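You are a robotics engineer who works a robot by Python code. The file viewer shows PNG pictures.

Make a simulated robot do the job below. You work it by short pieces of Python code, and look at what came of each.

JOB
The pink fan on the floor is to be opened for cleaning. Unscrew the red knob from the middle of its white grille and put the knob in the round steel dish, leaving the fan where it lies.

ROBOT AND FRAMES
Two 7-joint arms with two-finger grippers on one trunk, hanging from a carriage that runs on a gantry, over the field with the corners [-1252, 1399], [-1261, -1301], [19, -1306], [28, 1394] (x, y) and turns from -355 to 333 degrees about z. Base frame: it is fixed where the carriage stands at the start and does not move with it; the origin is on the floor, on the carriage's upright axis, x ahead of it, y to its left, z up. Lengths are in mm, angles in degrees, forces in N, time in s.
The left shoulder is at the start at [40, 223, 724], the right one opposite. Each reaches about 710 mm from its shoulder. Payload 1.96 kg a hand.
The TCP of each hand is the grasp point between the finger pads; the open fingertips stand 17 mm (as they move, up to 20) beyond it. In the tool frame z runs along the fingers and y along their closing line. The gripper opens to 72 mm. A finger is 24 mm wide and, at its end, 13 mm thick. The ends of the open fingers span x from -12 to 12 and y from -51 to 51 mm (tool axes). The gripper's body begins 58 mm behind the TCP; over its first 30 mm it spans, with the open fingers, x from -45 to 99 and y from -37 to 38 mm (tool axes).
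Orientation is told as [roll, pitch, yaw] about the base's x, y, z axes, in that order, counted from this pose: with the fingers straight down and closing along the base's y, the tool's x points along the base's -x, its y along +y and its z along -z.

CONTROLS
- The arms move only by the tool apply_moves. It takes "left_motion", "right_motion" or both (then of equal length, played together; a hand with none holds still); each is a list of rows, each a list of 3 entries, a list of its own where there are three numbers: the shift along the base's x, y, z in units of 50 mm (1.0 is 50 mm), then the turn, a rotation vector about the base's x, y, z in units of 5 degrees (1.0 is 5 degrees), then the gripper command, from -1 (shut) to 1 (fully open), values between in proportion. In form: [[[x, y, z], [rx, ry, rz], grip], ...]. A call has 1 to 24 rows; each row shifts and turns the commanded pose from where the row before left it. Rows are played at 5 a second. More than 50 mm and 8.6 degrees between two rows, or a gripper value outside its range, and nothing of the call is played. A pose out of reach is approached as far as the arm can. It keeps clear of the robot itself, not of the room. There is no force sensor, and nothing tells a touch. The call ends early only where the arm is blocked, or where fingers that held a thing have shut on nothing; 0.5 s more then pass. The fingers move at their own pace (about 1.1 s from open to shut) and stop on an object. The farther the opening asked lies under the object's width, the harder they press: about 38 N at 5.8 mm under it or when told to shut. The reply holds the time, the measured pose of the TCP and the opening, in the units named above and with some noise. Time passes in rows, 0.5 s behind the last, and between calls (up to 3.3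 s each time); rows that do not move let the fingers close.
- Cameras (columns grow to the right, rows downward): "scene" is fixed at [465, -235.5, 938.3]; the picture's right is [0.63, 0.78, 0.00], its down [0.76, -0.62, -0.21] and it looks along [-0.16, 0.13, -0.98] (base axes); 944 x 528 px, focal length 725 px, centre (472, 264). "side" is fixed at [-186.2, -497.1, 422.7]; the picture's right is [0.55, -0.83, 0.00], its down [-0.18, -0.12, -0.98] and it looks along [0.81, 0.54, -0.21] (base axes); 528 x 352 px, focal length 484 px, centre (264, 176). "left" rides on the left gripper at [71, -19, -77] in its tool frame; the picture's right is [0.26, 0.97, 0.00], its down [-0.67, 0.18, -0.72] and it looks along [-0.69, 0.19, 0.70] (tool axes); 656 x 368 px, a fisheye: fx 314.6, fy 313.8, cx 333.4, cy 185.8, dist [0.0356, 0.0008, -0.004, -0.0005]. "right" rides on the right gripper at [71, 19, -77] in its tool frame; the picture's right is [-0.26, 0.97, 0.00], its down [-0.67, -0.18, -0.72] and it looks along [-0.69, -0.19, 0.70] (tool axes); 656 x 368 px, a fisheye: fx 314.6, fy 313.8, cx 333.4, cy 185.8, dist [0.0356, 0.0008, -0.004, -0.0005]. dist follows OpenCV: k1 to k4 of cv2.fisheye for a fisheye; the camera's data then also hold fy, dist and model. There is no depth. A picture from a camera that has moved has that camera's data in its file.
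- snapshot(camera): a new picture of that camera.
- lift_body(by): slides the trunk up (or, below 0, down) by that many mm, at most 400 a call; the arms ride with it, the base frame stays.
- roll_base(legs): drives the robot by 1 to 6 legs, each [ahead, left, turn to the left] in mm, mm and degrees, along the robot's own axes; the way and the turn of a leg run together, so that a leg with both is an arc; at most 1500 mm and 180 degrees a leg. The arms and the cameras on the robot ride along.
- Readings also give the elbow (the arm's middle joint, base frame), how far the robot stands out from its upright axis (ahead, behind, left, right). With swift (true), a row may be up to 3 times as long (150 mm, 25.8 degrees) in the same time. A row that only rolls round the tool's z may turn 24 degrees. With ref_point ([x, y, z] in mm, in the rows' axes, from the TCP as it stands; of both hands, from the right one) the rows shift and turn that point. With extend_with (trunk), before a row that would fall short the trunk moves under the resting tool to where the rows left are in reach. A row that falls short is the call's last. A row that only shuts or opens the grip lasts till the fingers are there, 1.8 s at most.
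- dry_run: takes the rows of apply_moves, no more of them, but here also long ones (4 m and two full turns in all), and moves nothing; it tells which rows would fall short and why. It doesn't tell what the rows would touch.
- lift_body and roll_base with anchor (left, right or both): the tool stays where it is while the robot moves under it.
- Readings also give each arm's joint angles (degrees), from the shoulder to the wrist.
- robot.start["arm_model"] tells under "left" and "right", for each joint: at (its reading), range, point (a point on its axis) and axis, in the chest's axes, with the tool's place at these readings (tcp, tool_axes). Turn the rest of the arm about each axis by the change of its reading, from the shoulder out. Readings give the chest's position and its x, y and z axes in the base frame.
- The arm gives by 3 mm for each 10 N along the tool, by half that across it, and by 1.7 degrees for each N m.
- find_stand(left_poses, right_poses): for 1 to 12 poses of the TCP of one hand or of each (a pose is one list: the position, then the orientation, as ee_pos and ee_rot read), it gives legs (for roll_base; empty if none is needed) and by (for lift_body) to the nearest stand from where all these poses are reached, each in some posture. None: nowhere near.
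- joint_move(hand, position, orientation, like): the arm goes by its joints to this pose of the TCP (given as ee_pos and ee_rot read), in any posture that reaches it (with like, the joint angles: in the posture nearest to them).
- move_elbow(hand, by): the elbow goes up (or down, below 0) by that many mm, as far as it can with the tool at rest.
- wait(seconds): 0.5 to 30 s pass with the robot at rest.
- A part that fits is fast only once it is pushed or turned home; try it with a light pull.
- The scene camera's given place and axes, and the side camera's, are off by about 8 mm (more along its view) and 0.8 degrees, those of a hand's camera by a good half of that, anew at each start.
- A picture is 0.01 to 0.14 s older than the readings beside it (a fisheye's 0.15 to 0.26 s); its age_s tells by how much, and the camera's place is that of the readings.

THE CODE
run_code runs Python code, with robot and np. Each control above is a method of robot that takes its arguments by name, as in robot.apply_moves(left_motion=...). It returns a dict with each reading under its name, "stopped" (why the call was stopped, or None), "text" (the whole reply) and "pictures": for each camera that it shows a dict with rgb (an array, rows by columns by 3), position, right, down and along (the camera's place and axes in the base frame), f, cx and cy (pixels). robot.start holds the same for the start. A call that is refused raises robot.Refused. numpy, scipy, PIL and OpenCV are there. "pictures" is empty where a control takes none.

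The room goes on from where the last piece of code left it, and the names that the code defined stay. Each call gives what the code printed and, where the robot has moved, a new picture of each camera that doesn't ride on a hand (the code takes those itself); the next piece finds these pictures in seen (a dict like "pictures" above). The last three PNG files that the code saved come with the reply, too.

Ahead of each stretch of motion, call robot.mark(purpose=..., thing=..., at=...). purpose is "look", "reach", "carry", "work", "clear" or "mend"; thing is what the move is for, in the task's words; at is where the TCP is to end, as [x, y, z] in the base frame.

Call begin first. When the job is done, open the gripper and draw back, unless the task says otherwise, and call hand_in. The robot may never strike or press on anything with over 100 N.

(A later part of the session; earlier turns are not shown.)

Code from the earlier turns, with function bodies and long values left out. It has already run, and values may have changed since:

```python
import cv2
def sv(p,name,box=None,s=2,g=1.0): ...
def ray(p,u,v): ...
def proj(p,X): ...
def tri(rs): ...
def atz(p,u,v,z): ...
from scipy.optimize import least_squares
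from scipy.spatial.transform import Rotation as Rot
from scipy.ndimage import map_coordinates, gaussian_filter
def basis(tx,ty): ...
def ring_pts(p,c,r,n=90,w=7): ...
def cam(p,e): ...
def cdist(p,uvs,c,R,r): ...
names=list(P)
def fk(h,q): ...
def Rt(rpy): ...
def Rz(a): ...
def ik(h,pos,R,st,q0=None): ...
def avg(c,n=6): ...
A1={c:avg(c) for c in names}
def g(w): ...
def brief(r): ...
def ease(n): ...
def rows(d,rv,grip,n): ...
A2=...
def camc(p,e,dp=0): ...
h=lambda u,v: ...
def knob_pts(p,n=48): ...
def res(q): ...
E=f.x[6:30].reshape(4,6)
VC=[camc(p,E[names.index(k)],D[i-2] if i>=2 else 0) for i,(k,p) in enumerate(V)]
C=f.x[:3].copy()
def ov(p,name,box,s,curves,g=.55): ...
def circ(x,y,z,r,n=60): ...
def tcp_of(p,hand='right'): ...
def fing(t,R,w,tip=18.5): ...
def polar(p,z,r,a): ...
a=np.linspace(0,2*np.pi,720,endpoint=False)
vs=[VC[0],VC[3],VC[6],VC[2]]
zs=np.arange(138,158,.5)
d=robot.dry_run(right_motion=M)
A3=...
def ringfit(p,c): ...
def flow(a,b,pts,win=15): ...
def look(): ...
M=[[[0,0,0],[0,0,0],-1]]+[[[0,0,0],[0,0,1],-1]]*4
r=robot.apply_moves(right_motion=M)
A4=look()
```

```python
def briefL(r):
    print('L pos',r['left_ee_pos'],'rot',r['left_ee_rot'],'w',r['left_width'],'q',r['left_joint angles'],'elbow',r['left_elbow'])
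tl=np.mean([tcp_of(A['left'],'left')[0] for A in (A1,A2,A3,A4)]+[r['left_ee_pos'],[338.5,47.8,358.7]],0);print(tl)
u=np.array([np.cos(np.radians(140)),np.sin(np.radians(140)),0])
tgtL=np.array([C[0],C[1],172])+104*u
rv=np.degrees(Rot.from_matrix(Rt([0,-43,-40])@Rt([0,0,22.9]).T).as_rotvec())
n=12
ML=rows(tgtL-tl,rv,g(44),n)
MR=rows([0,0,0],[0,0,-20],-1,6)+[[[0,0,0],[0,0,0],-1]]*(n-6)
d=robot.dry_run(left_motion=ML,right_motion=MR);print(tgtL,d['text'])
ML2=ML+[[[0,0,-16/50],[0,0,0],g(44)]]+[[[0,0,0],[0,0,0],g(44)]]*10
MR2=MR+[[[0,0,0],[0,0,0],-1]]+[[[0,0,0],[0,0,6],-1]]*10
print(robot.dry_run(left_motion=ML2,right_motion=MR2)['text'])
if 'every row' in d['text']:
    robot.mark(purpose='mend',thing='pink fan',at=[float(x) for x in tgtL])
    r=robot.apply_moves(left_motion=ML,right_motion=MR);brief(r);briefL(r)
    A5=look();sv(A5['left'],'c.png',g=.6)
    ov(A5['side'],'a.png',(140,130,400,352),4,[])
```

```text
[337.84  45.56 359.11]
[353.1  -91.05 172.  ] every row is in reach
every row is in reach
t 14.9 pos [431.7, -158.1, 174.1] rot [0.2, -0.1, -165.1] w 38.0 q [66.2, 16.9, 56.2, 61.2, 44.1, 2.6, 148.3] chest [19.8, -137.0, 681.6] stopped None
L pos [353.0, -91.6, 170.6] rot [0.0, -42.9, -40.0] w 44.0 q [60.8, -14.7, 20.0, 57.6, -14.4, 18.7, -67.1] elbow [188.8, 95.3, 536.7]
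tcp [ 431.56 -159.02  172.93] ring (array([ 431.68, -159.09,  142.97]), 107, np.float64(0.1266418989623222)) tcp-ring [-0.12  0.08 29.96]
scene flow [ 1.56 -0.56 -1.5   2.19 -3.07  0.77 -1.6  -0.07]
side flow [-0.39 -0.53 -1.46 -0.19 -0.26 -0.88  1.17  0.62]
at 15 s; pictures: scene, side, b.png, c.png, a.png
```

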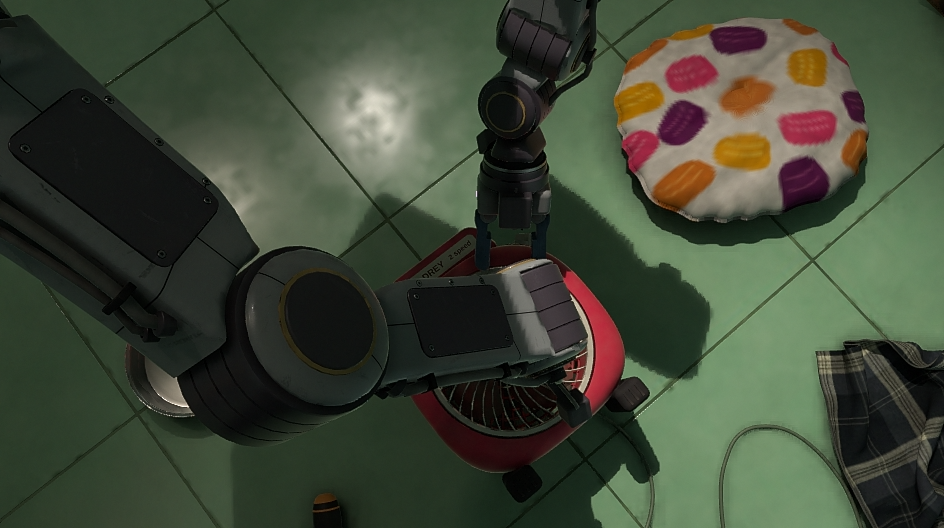

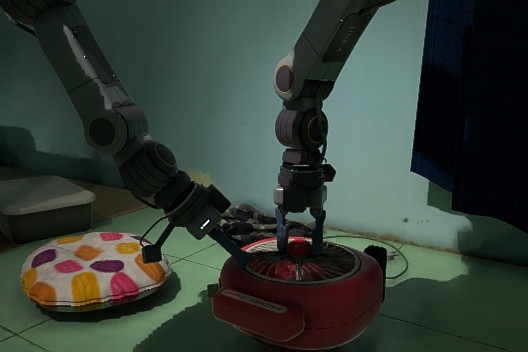

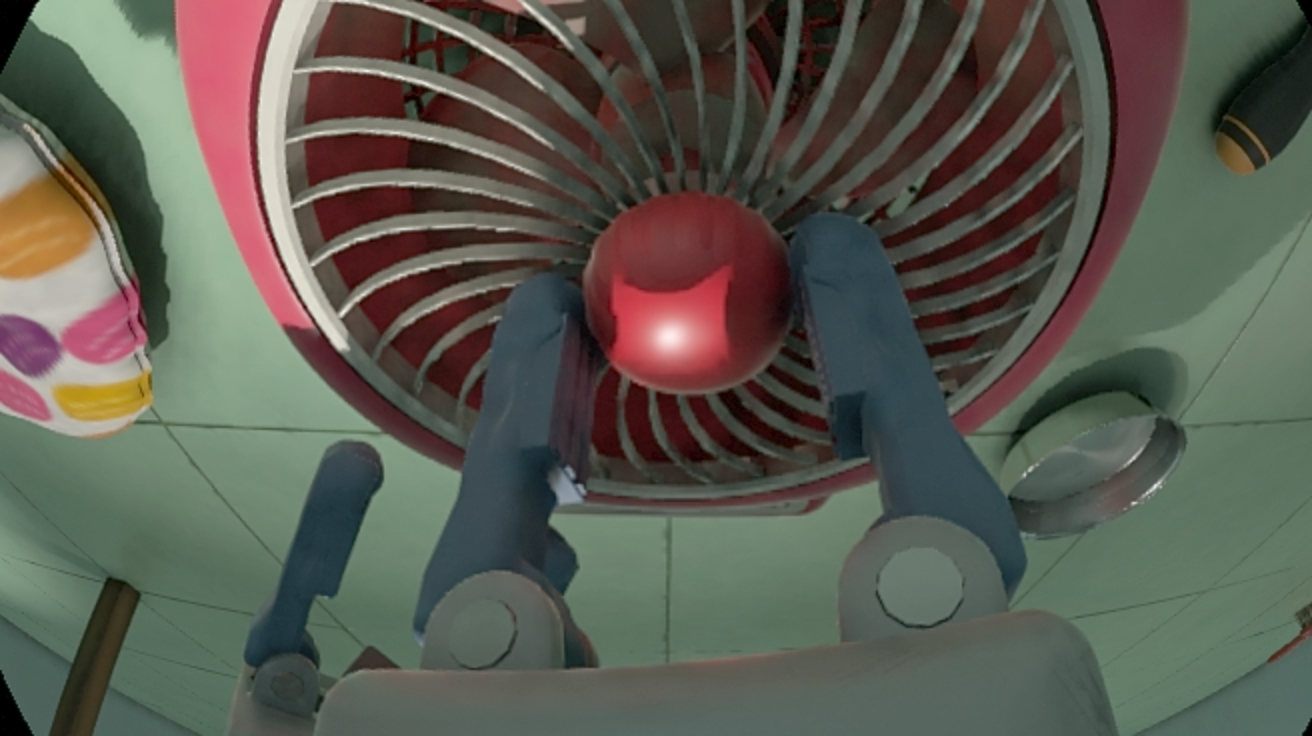

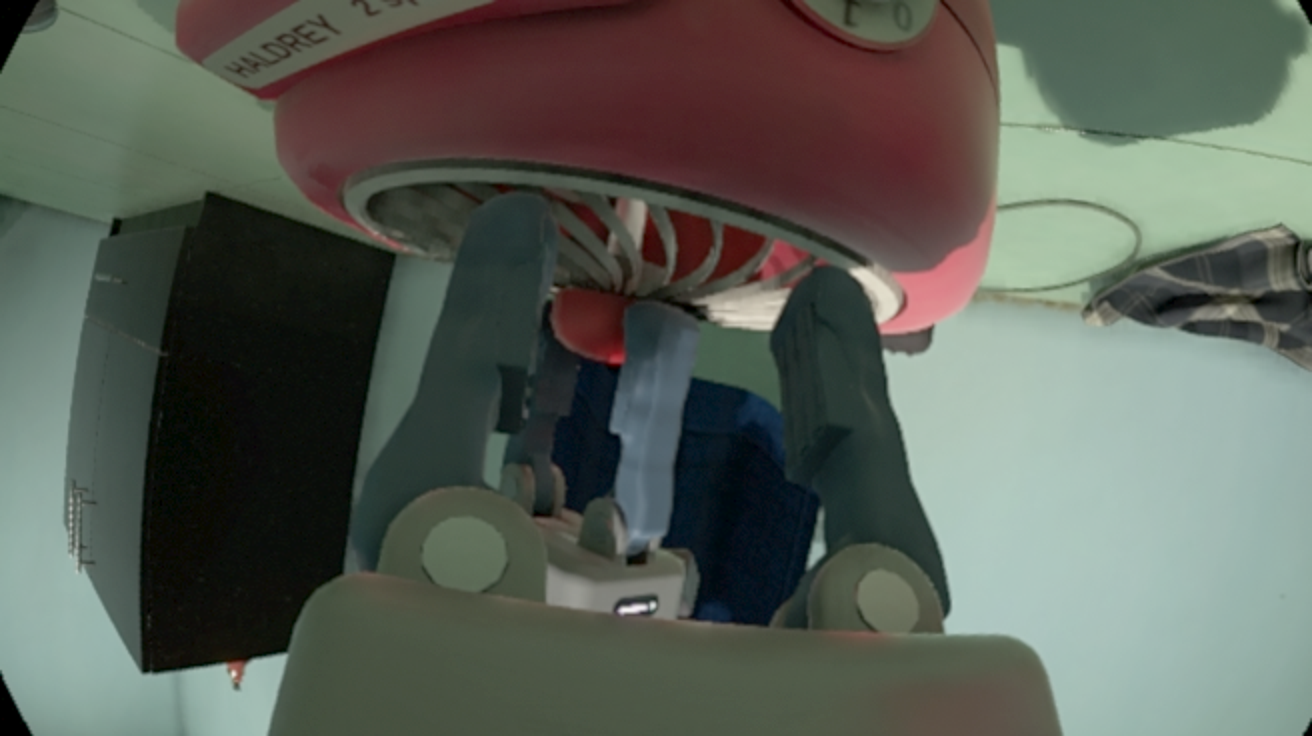

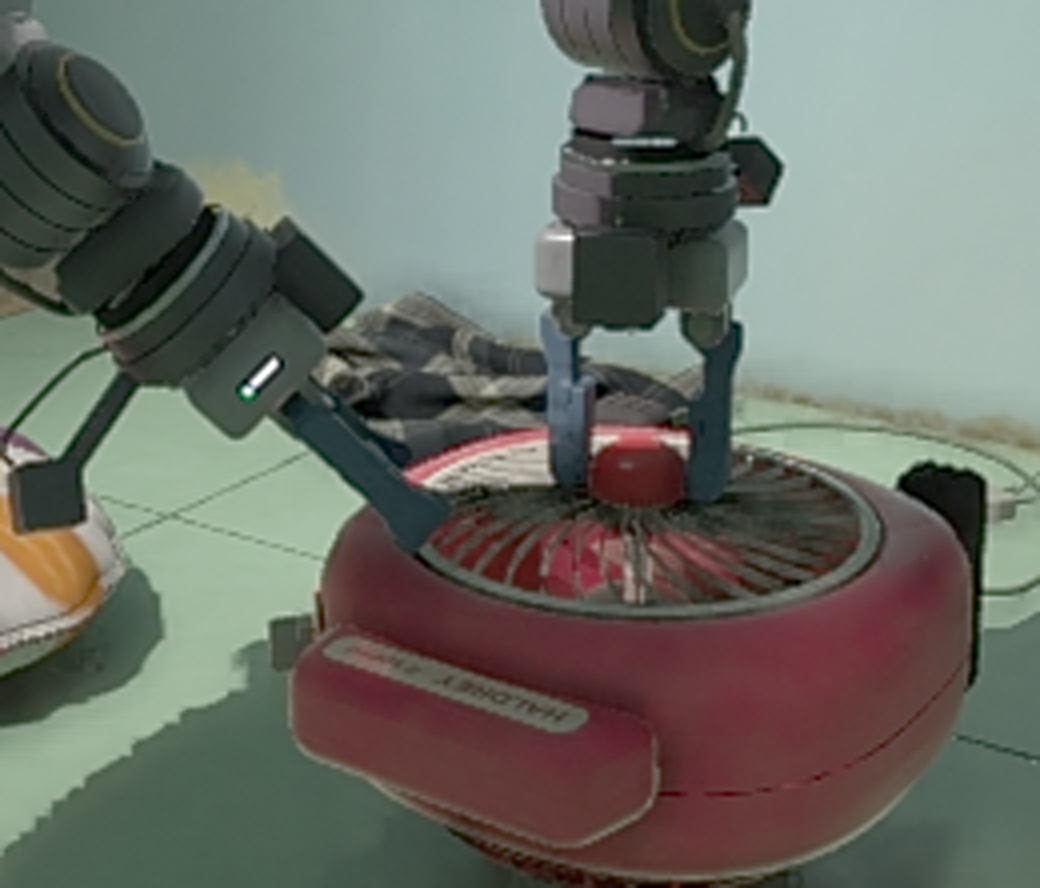

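```python
def ringL(p,c,ref=None):
    pc=camc(p,E[2]);uv=ring_pts(pc,c,92.2,n=240,w=9)
    f=least_squares(lambda q:cdist(pc,uv,q,np.eye(3),92.23),c,loss='cauchy',f_scale=.5)
    return tcp_of(p,'left')[0]-f.x,f.x,len(uv),np.median(abs(f.fun))
print(ringL(A5['left'],C))
robot.mark(purpose='reach',thing='pink fan',at=[353,-91,160])
r=robot.apply_moves(left_motion=[[[0,0,-z/50],[0,0,0],g(44)] for z in (4,4,3,2)]);brief(r);briefL(r)
A6=look();print(ringL(A6['left'],C));print(tcp_of(A5['left'],'left')[0],tcp_of(A6['left'],'left')[0])
print('left hand in side cam',flow(A5['side'],A6['side'],[(205,224),(150,253),(226,203),(193,195)]))
print('fan in side cam',flow(A5['side'],A6['side'],[(230,293),(282,309),(210,291),(376,250)]))
ov(camc(A6['left'],E[2]),'c.png',(160,40,480,220),4,[(circ(*C,92.2,200),(255,255,0))])
ov(A6['side'],'a.png',(140,130,400,352),4,[])
```

```text
(array([-79.43,  69.83,  27.56]), array([ 430.61, -161.25,  144.31]), 138, np.float64(0.28451894231468744))
t 16.0 pos [431.3, -157.7, 174.2] rot [0.4, -0.1, -165.2] w 38.0 q [66.2, 16.7, 56.1, 61.0, 44.5, 2.7, 148.4] chest [19.6, -136.6, 681.8] stopped None
L pos [353.7, -89.7, 159.0] rot [0.1, -43.2, -39.8] w 44.0 q [57.2, -15.0, 18.9, 52.2, -15.2, 16.6, -67.1] elbow [178.9, 92.9, 523.6]
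tcp [ 432.75 -158.04  172.76] ring (array([ 433.31, -158.23,  142.68]), 91, np.float64(0.1095915002736823)) tcp-ring [-0.56  0.19 30.07]
scene flow [ 1.39 -0.69 -1.39  1.61 -2.71  0.4  -1.6  -0.63]
side flow [-0.58 -0.14 -1.53  0.04 -0.42 -0.23  0.82  0.14]
(array([-79.53,  68.75,  15.75]), array([ 431.96, -159.06,  143.88]), 111, np.float64(0.34349683963049654))
[351.19 -91.42 171.87] [352.43 -90.31 159.63]
left hand in side cam [[-0.62  7.95]
 [-0.13  7.93]
 [ 0.58  8.7 ]
 [-1.05  8.76]]
fan in side cam [[-0.29  0.39]
 [-0.13  0.2 ]
 [-0.14  0.84]
 [-0.32 -0.47]]
at 16 s; pictures: scene, side, b.png, c.png, a.png
```

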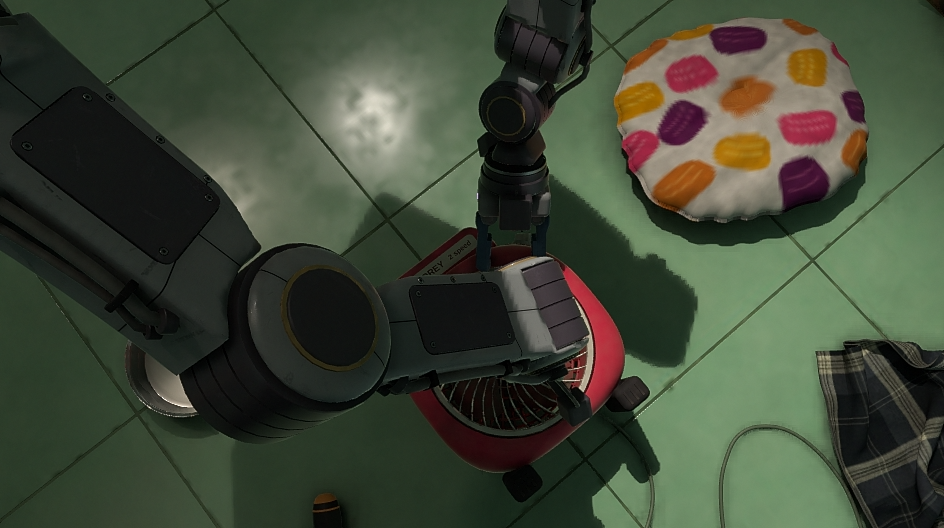

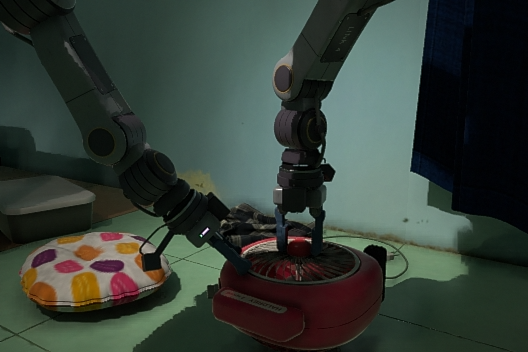

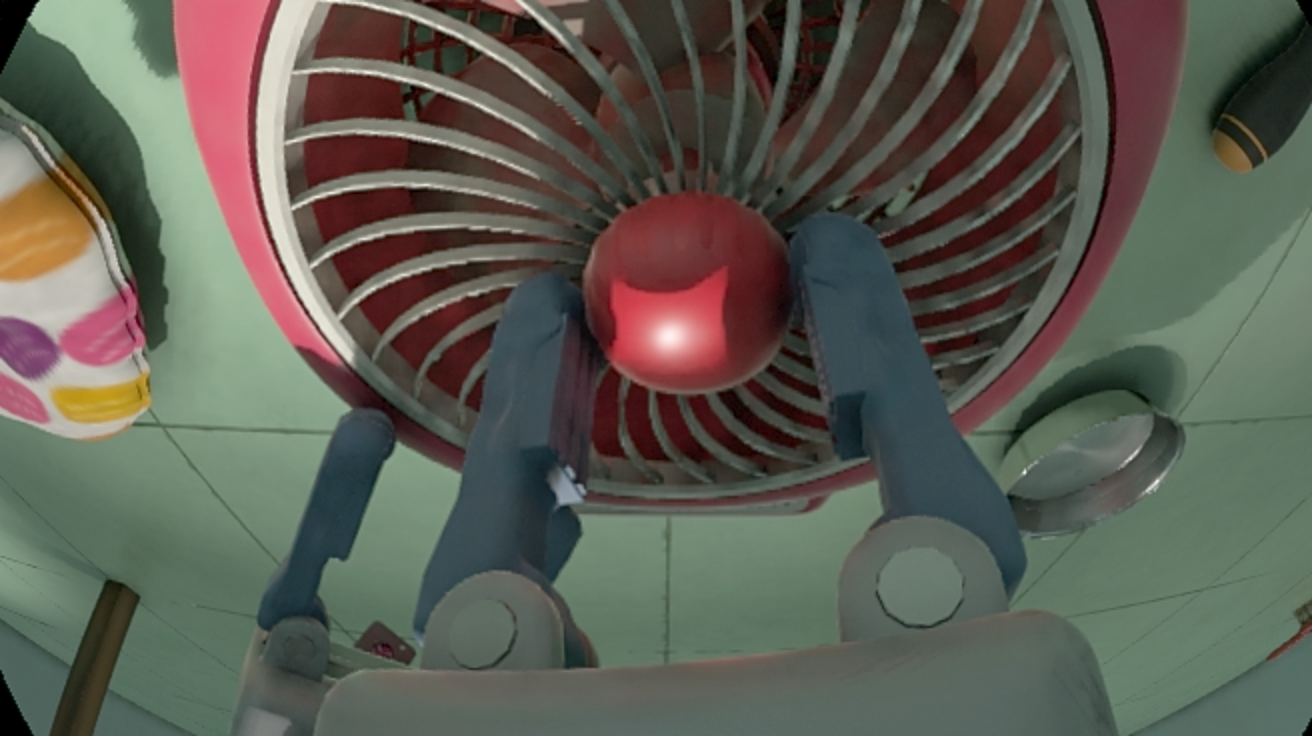

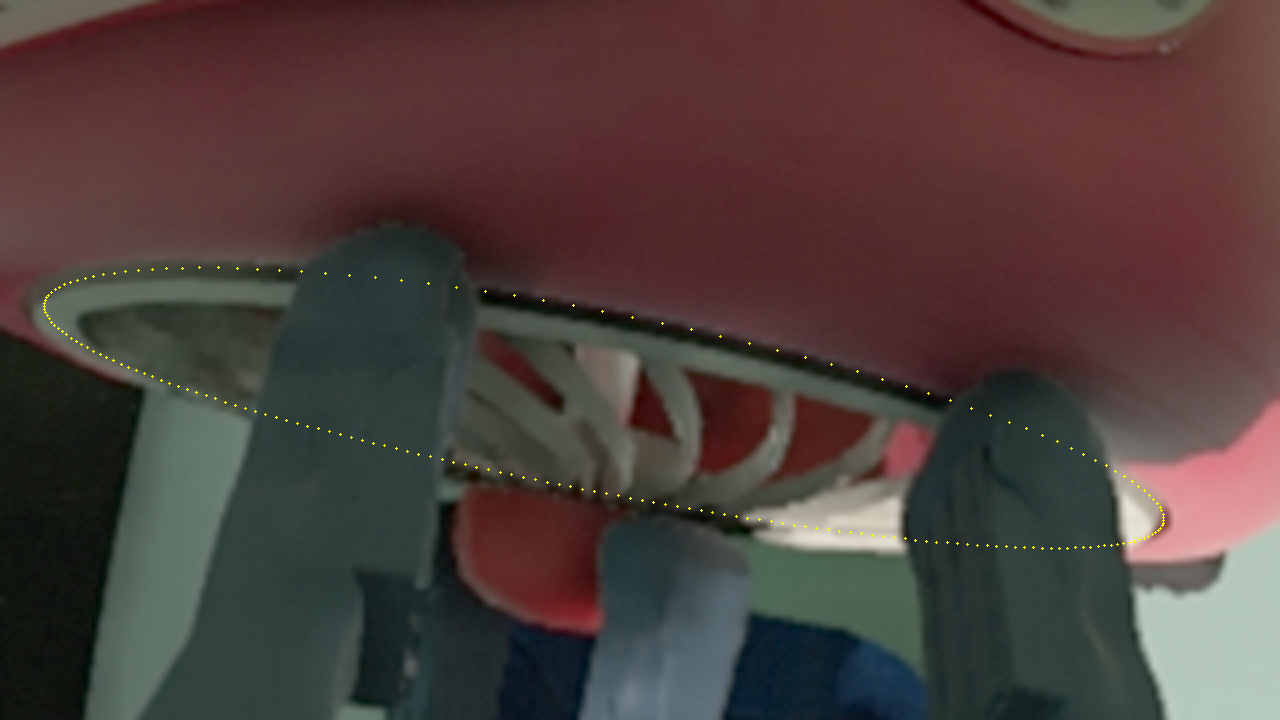

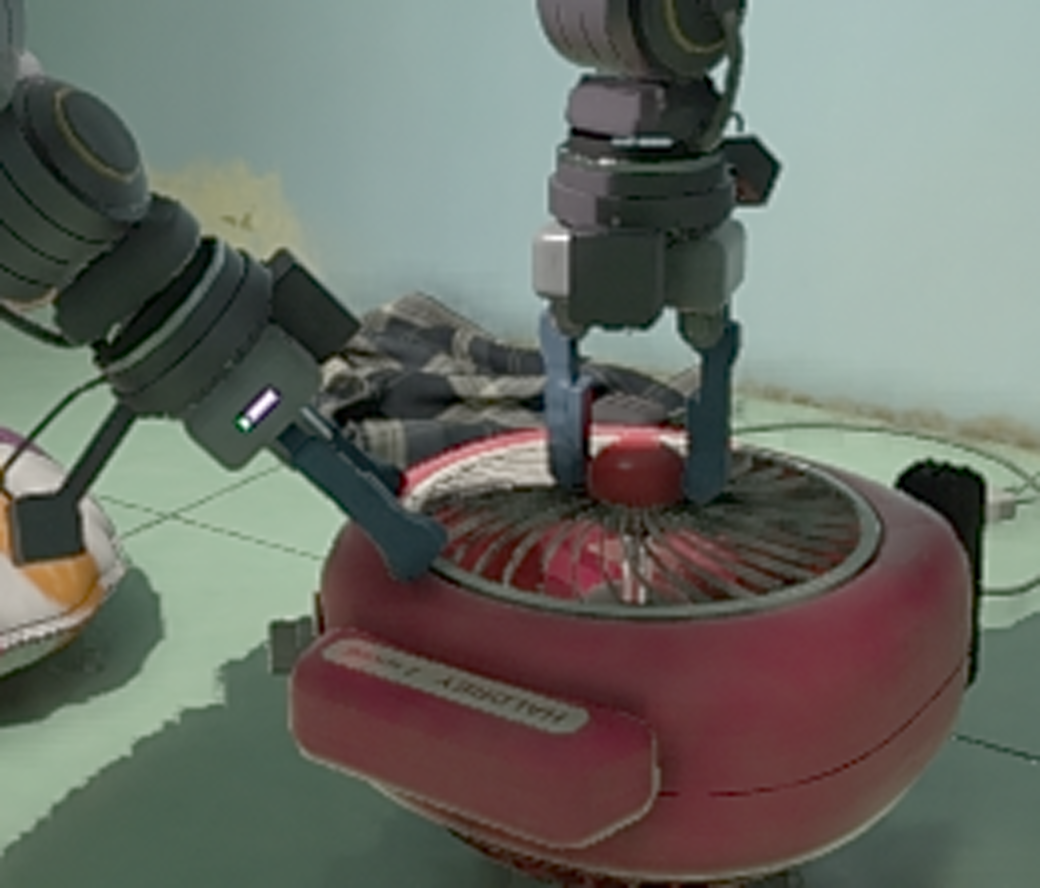

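```python
robot.mark(purpose='work',thing='red knob',at=[432,-158,173])
gl=g(44)
ML=[[[0,0,-1.5/50],[0,0,0],gl]]*2+[[[0,0,0],[0,0,0],gl]]*4
MR=[[[0,0,0],[0,0,0],-1]]*3+[[[0,0,0],[0,0,1],-1]]*3
r=robot.apply_moves(left_motion=ML,right_motion=MR);brief(r);briefL(r)
A7=look();print(ringL(A7['left'],C))
print('left hand in side cam',flow(A6['side'],A7['side'],[(205,232),(150,261),(226,211),(193,203)]).ravel())
print('fan in side cam',flow(A6['side'],A7['side'],[(230,293),(282,309),(210,291),(376,250)]).ravel())
ov(camc(A7['left'],E[2]),'c.png',(160,40,480,220),4,[])
ov(A7['side'],'a.png',(140,130,400,352),4,[])
```

```text
t 17.8 pos [431.2, -156.9, 173.5] rot [0.5, -0.2, -150.3] w 38.0 q [68.1, 15.4, 51.5, 61.9, 42.1, 0.7, 136.9] chest [18.6, -135.3, 680.7] stopped None
L pos [352.8, -87.6, 157.5] rot [-0.2, -43.3, -39.9] w 44.0 q [56.9, -15.0, 18.8, 51.7, -15.5, 16.5, -67.1] elbow [178.8, 89.9, 522.1]
tcp [ 431.89 -156.77  174.01] ring (array([ 433.  , -157.59,  143.85]), 107, np.float64(0.28773986226441906)) tcp-ring [-1.11  0.82 30.16]
scene flow [ 1.58 -1.21 -0.92  0.48 -2.04 -0.52 -0.72 -0.62]
side flow [-1.2   0.46 -2.26  0.16 -1.3   0.42  0.19 -0.63]
(array([-79.88,  68.84,  15.28]), array([ 431.74, -158.15,  144.97]), 84, np.float64(0.5642316285220552))
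left hand in side cam [-0.83  0.51 -0.65  0.82 -1.04  0.2  -0.87  0.55]
fan in side cam [-0.71  0.55 -0.71  0.13 -0.72  0.5  -0.62 -0.73]
at 18 s; pictures: scene, side, b.png, c.png, a.png
```

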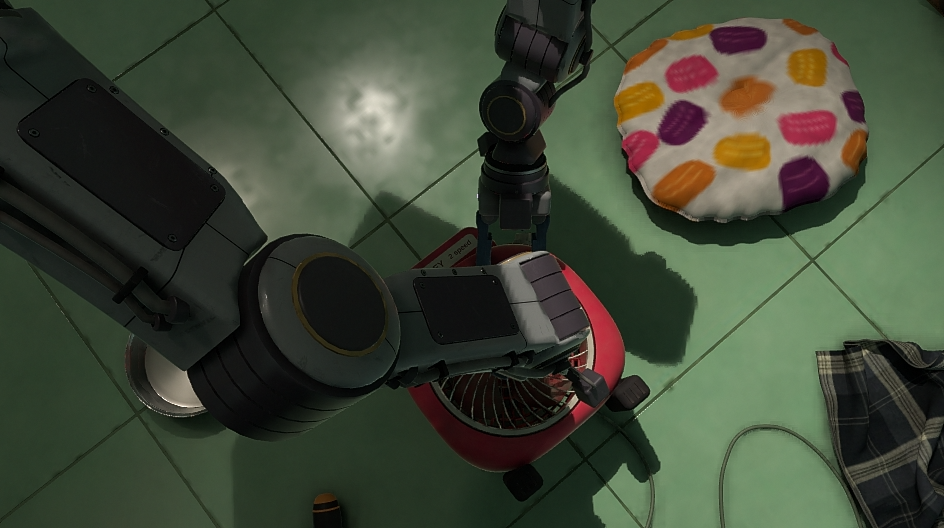

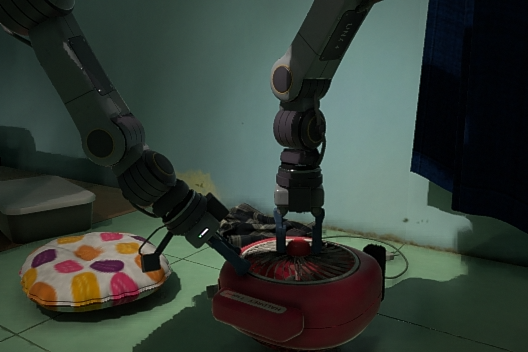

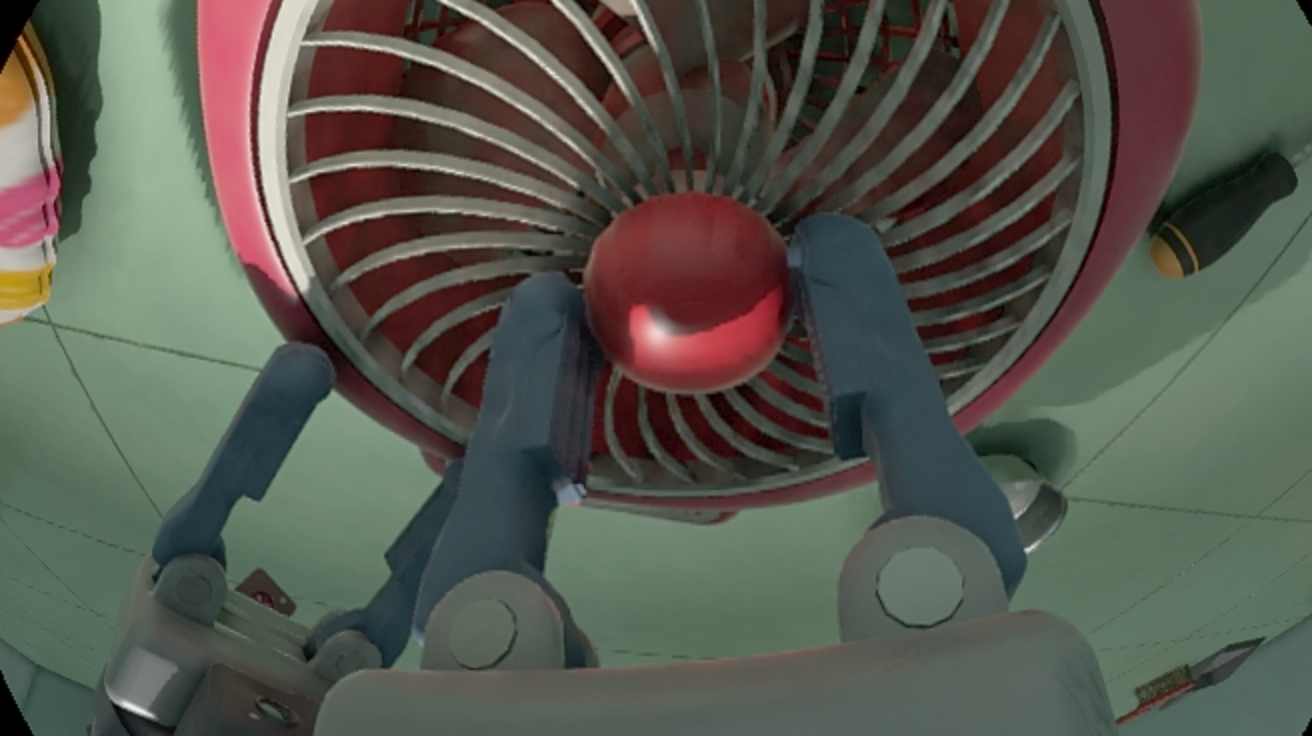

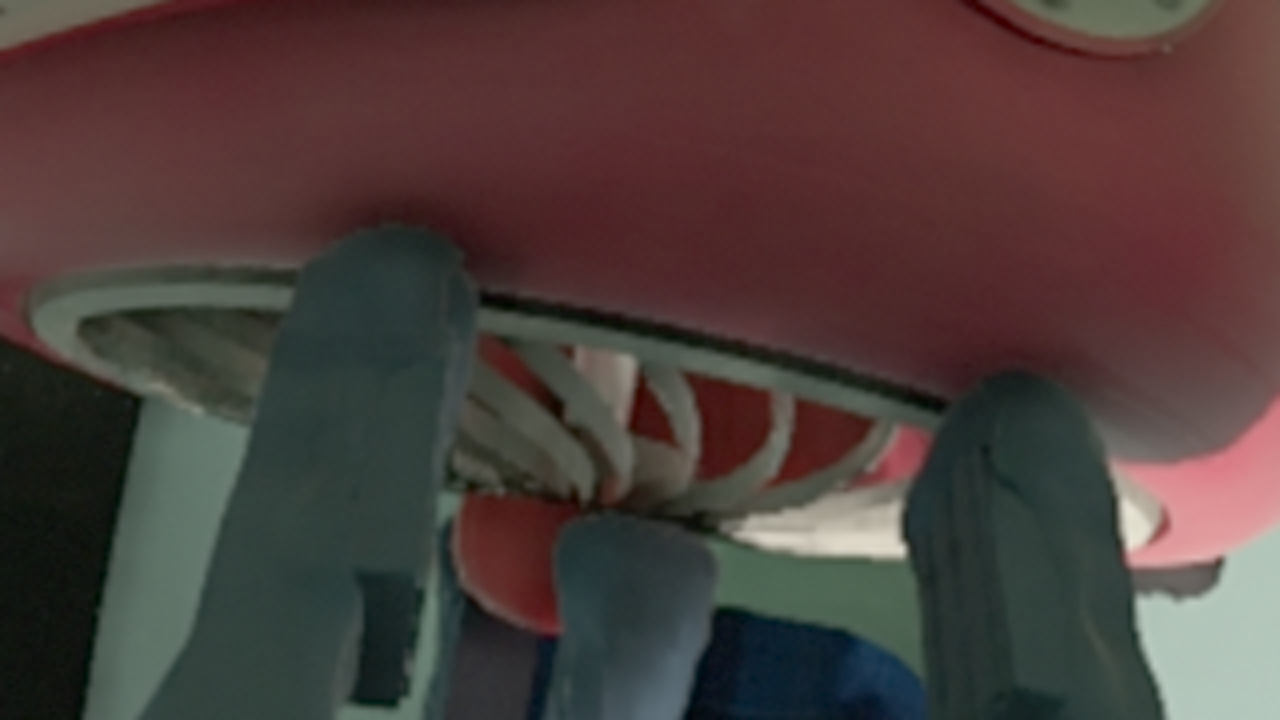

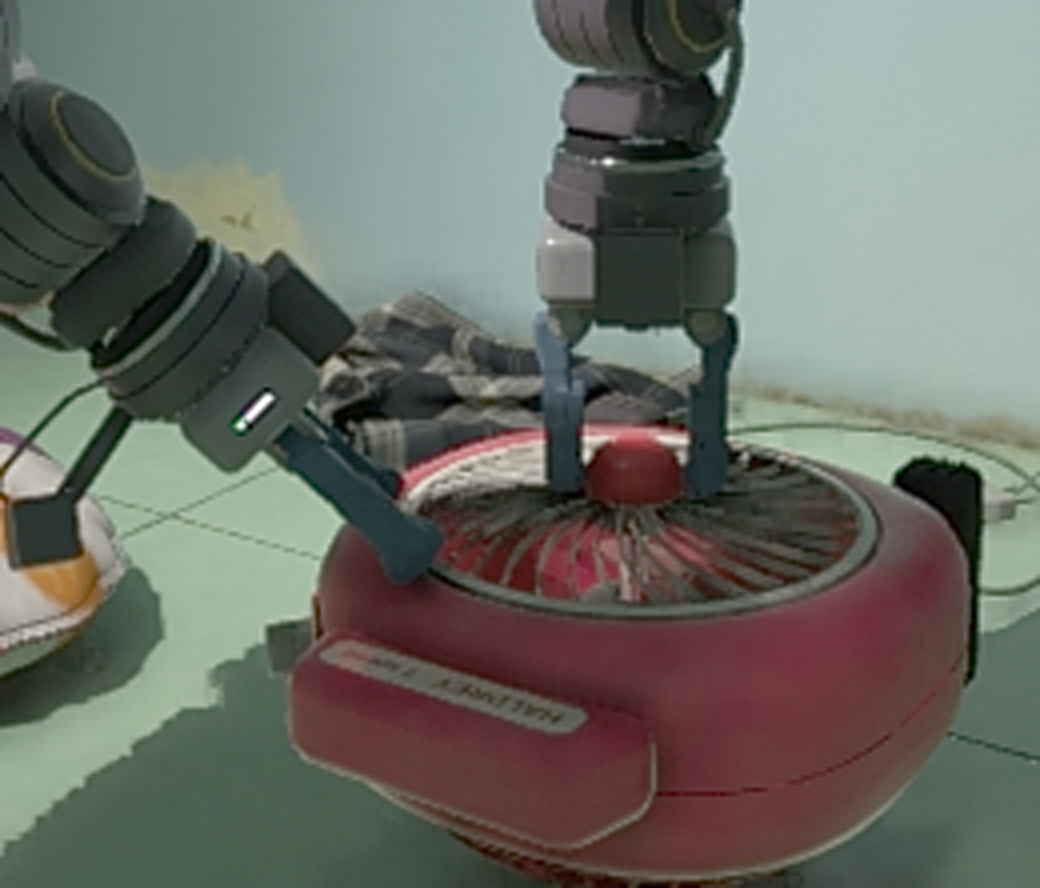

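```python
def roll(deg,dz,grip,n):
    return rows([0,0,dz],[0,0,deg],grip,n)
ok=None
for deg in (330,315,300,285):
    M=roll(deg,1.5,-1,22)
    try:
        d=robot.dry_run(right_motion=M);print(deg,d['text'])
        if 'every row' in d['text']: ok=deg;break
    except robot.Refused as e: print('ref',e)
if ok:
    robot.mark(purpose='work',thing='red knob',at=[432,-158,175])
    deg=ok-10
    try:
        r=robot.apply_moves(right_motion=roll(deg,1.5,-1,22));print('with rise')
    except robot.Refused as e:
        print('ref',e)
        r=robot.apply_moves(right_motion=roll(deg,0,-1,22));print('no rise')
    brief(r);briefL(r)
    A8=look()
    ov(camc(A8['left'],E[2]),'c.png',(160,40,480,220),4,[])
    ov(A8['side'],'a.png',(140,130,400,352),4,[])
```

```text
330 every row is in reach
with rise
t 22.7 pos [430.7, -157.0, 175.4] rot [0.6, -0.3, 169.8] w 38.0 q [79.9, -14.0, -13.2, 68.6, -10.6, -11.9, -128.8] chest [18.7, -136.2, 679.5] stopped None
L pos [352.1, -88.4, 157.6] rot [0.0, -43.4, -40.0] w 44.0 q [57.1, -15.0, 18.8, 52.0, -15.4, 16.6, -67.1] elbow [178.9, 91.0, 522.9]
tcp [ 429.74 -157.1   176.58] ring (array([ 431.83, -158.79,  143.75]), 103, np.float64(0.34932309491787206)) tcp-ring [-2.09  1.69 32.83]
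scene flow [  26.46 -171.87   -1.02    0.42   -2.24   -0.73   -1.03   -0.75]
side flow [-1.29  1.21 -2.44  0.8  -1.33  0.88  0.13 -1.36]
at 23 s; pictures: scene, side, b.png, c.png, a.png
```

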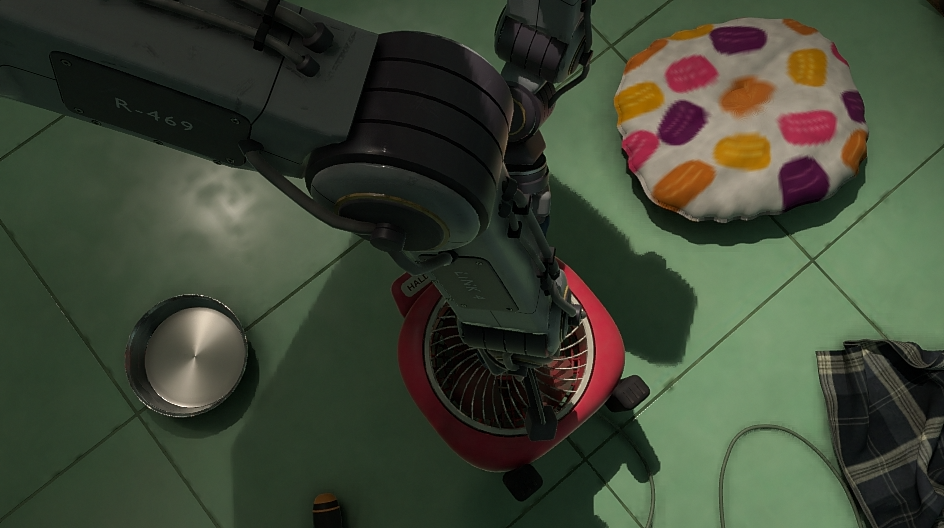

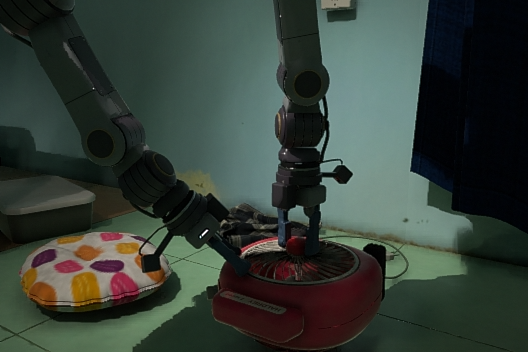

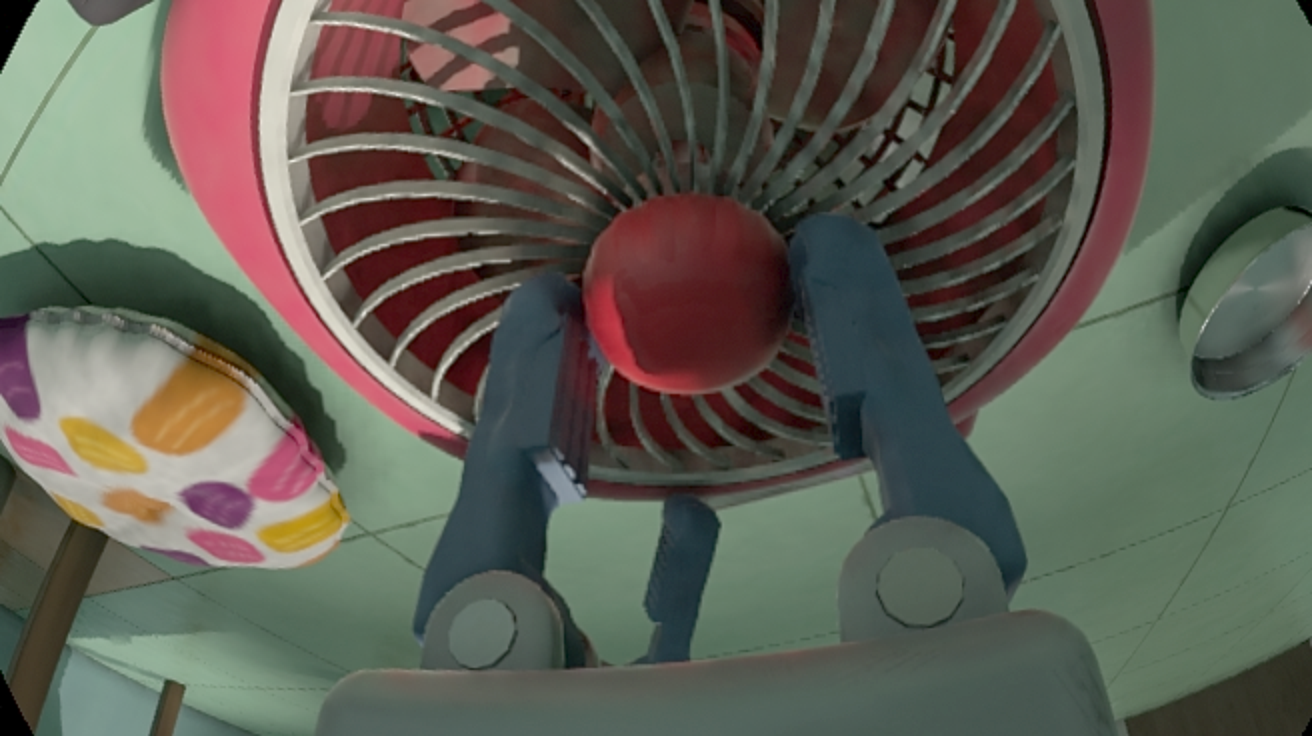

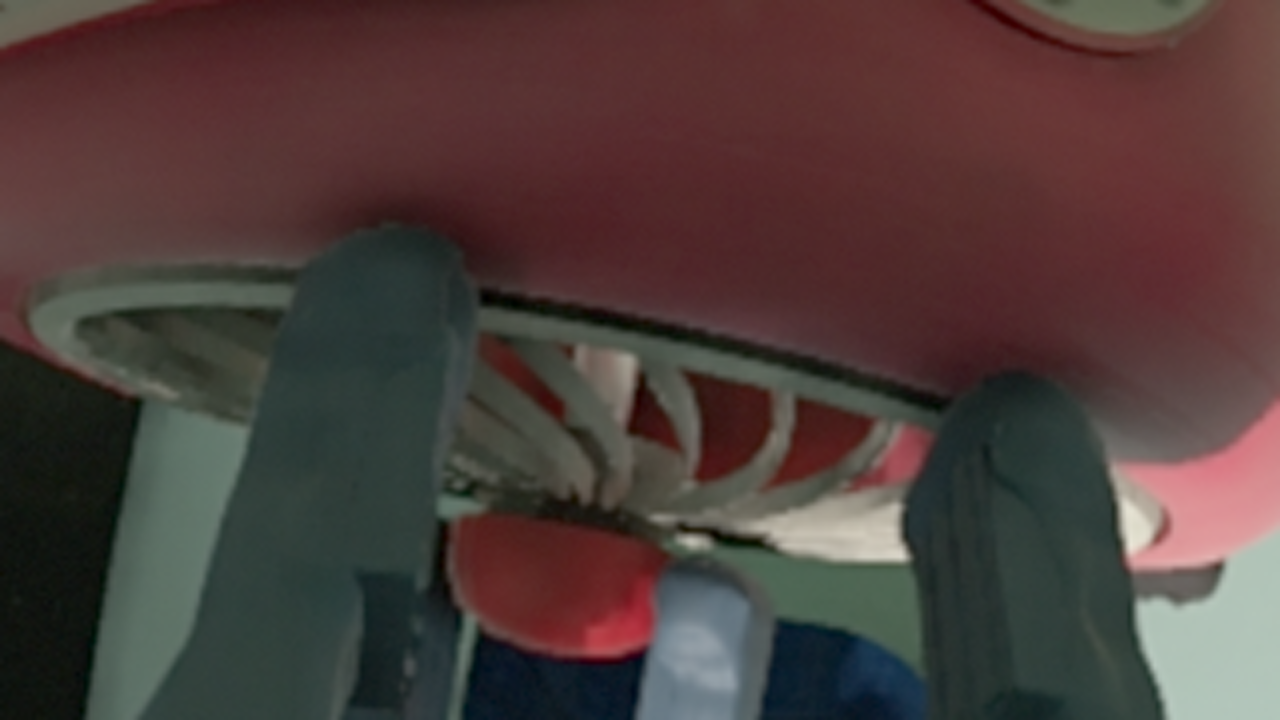

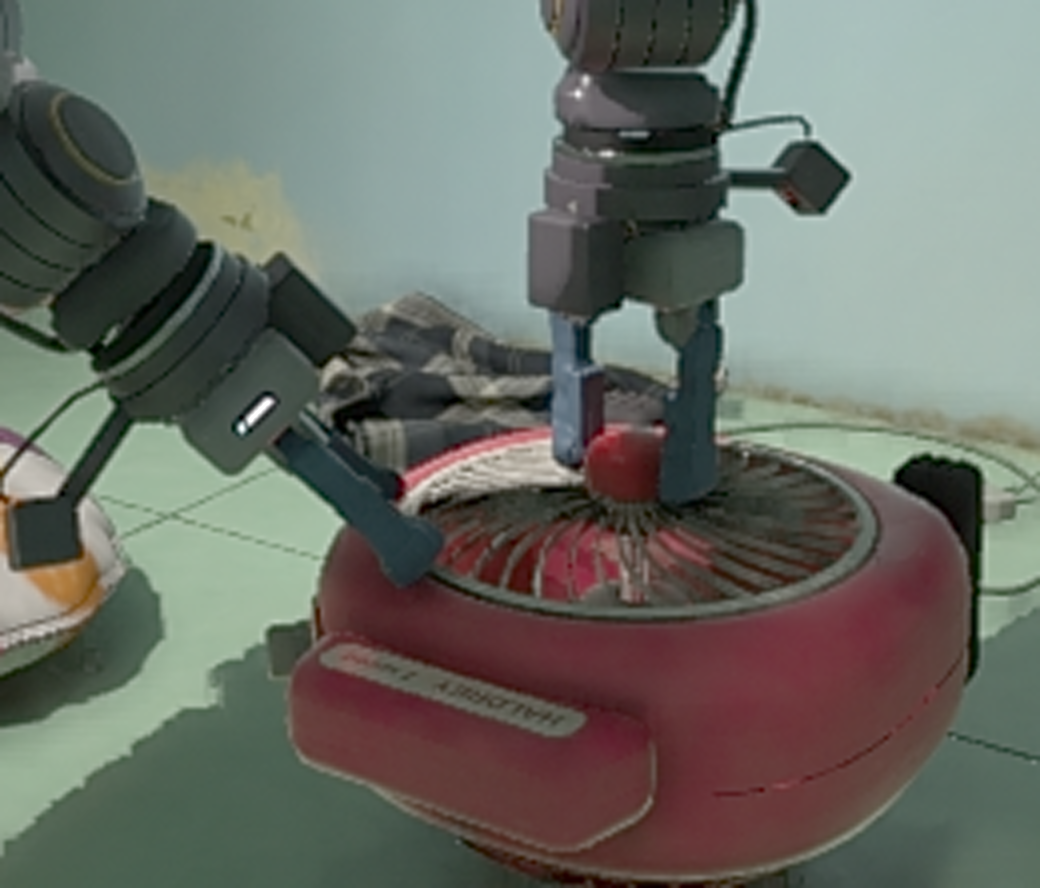

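```python
def ringfit5(p,c):
    pc=camc(p,E[3]);uv=ring_pts(pc,c,92.2,n=180,w=7)
    f=least_squares(lambda q:np.r_[cdist(pc,uv,q[:3],basis(*q[3:]),92.23),q[3:]/2],np.r_[c,0,0],loss='soft_l1',f_scale=.4)
    t,R=tcp_of(p)
    return basis(*f.x[3:]).T@(t-f.x[:3]),f.x,np.median(abs(f.fun))
for A in (A3,A5,A6,A7,A8):print(ringfit5(A['right'],C))
MR=roll(42,3,-1,6);ML=rows([0,0,1.8],[0,0,0],gl,6)
d=robot.dry_run(left_motion=ML,right_motion=MR);print(d['text'])
if 'every row' in d['text']:
    robot.mark(purpose='work',thing='red knob',at=[432,-158,177])
    r=robot.apply_moves(left_motion=ML,right_motion=MR);brief(r);briefL(r)
    A9=look();print(ringfit5(A9['right'],C))
    ov(camc(A9['left'],E[2]),'c.png',(160,40,480,220),4,[])
    ov(A9['side'],'a.png',(140,130,400,352),4,[])
```

```text
(array([-0.3 , -0.04, 30.15]), array([ 432.48, -157.52,  142.29,    0.21,   -0.07]), np.float64(0.12291341441133624))
(array([-0.06,  0.23, 29.96]), array([ 431.64, -159.2 ,  142.98,    0.09,   -0.02]), np.float64(0.11493827386381575))
(array([-0.36,  0.22, 30.04]), array([ 433.16, -158.25,  142.72,    0.02,   -0.1 ]), np.float64(0.11440342806784938))
(array([-0.  ,  0.03, 30.11]), array([ 432.17, -157.04,  143.9 ,   -0.46,   -0.53]), np.float64(0.14356220476703802))
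(array([ 0.13,  0.26, 32.57]), array([ 430.2 , -157.76,  144.02,   -0.69,   -1.04]), np.float64(0.11820804706859547))
every row is in reach
t 24.3 pos [430.3, -157.2, 177.0] rot [0.3, -0.1, -148.3] w 38.0 q [77.4, -20.7, -27.0, 68.2, -22.0, -8.5, -159.5] chest [18.6, -137.2, 679.2] stopped None
L pos [354.6, -88.7, 157.8] rot [0.2, -43.2, -40.1] w 44.0 q [57.3, -15.1, 18.9, 52.2, -15.2, 16.7, -67.1] elbow [177.6, 88.7, 524.1]
tcp [ 431.56 -158.04  176.51] ring (array([ 433.92, -158.56,  143.38]), 94, np.float64(0.29583564708169585)) tcp-ring [-2.35  0.52 33.13]
scene flow [  35.69 -178.38   -1.3     1.32   -2.86    0.17   -1.52    0.03]
side flow [-0.85  1.04 -1.83  0.94 -0.72  0.86  0.76 -1.06]
(array([-0.31, -0.03, 33.  ]), array([ 432.43, -158.21,  143.52,   -0.35,   -0.97]), np.float64(0.1582992621032802))
at 24 s; pictures: scene, side, b.png, c.png, a.png
```

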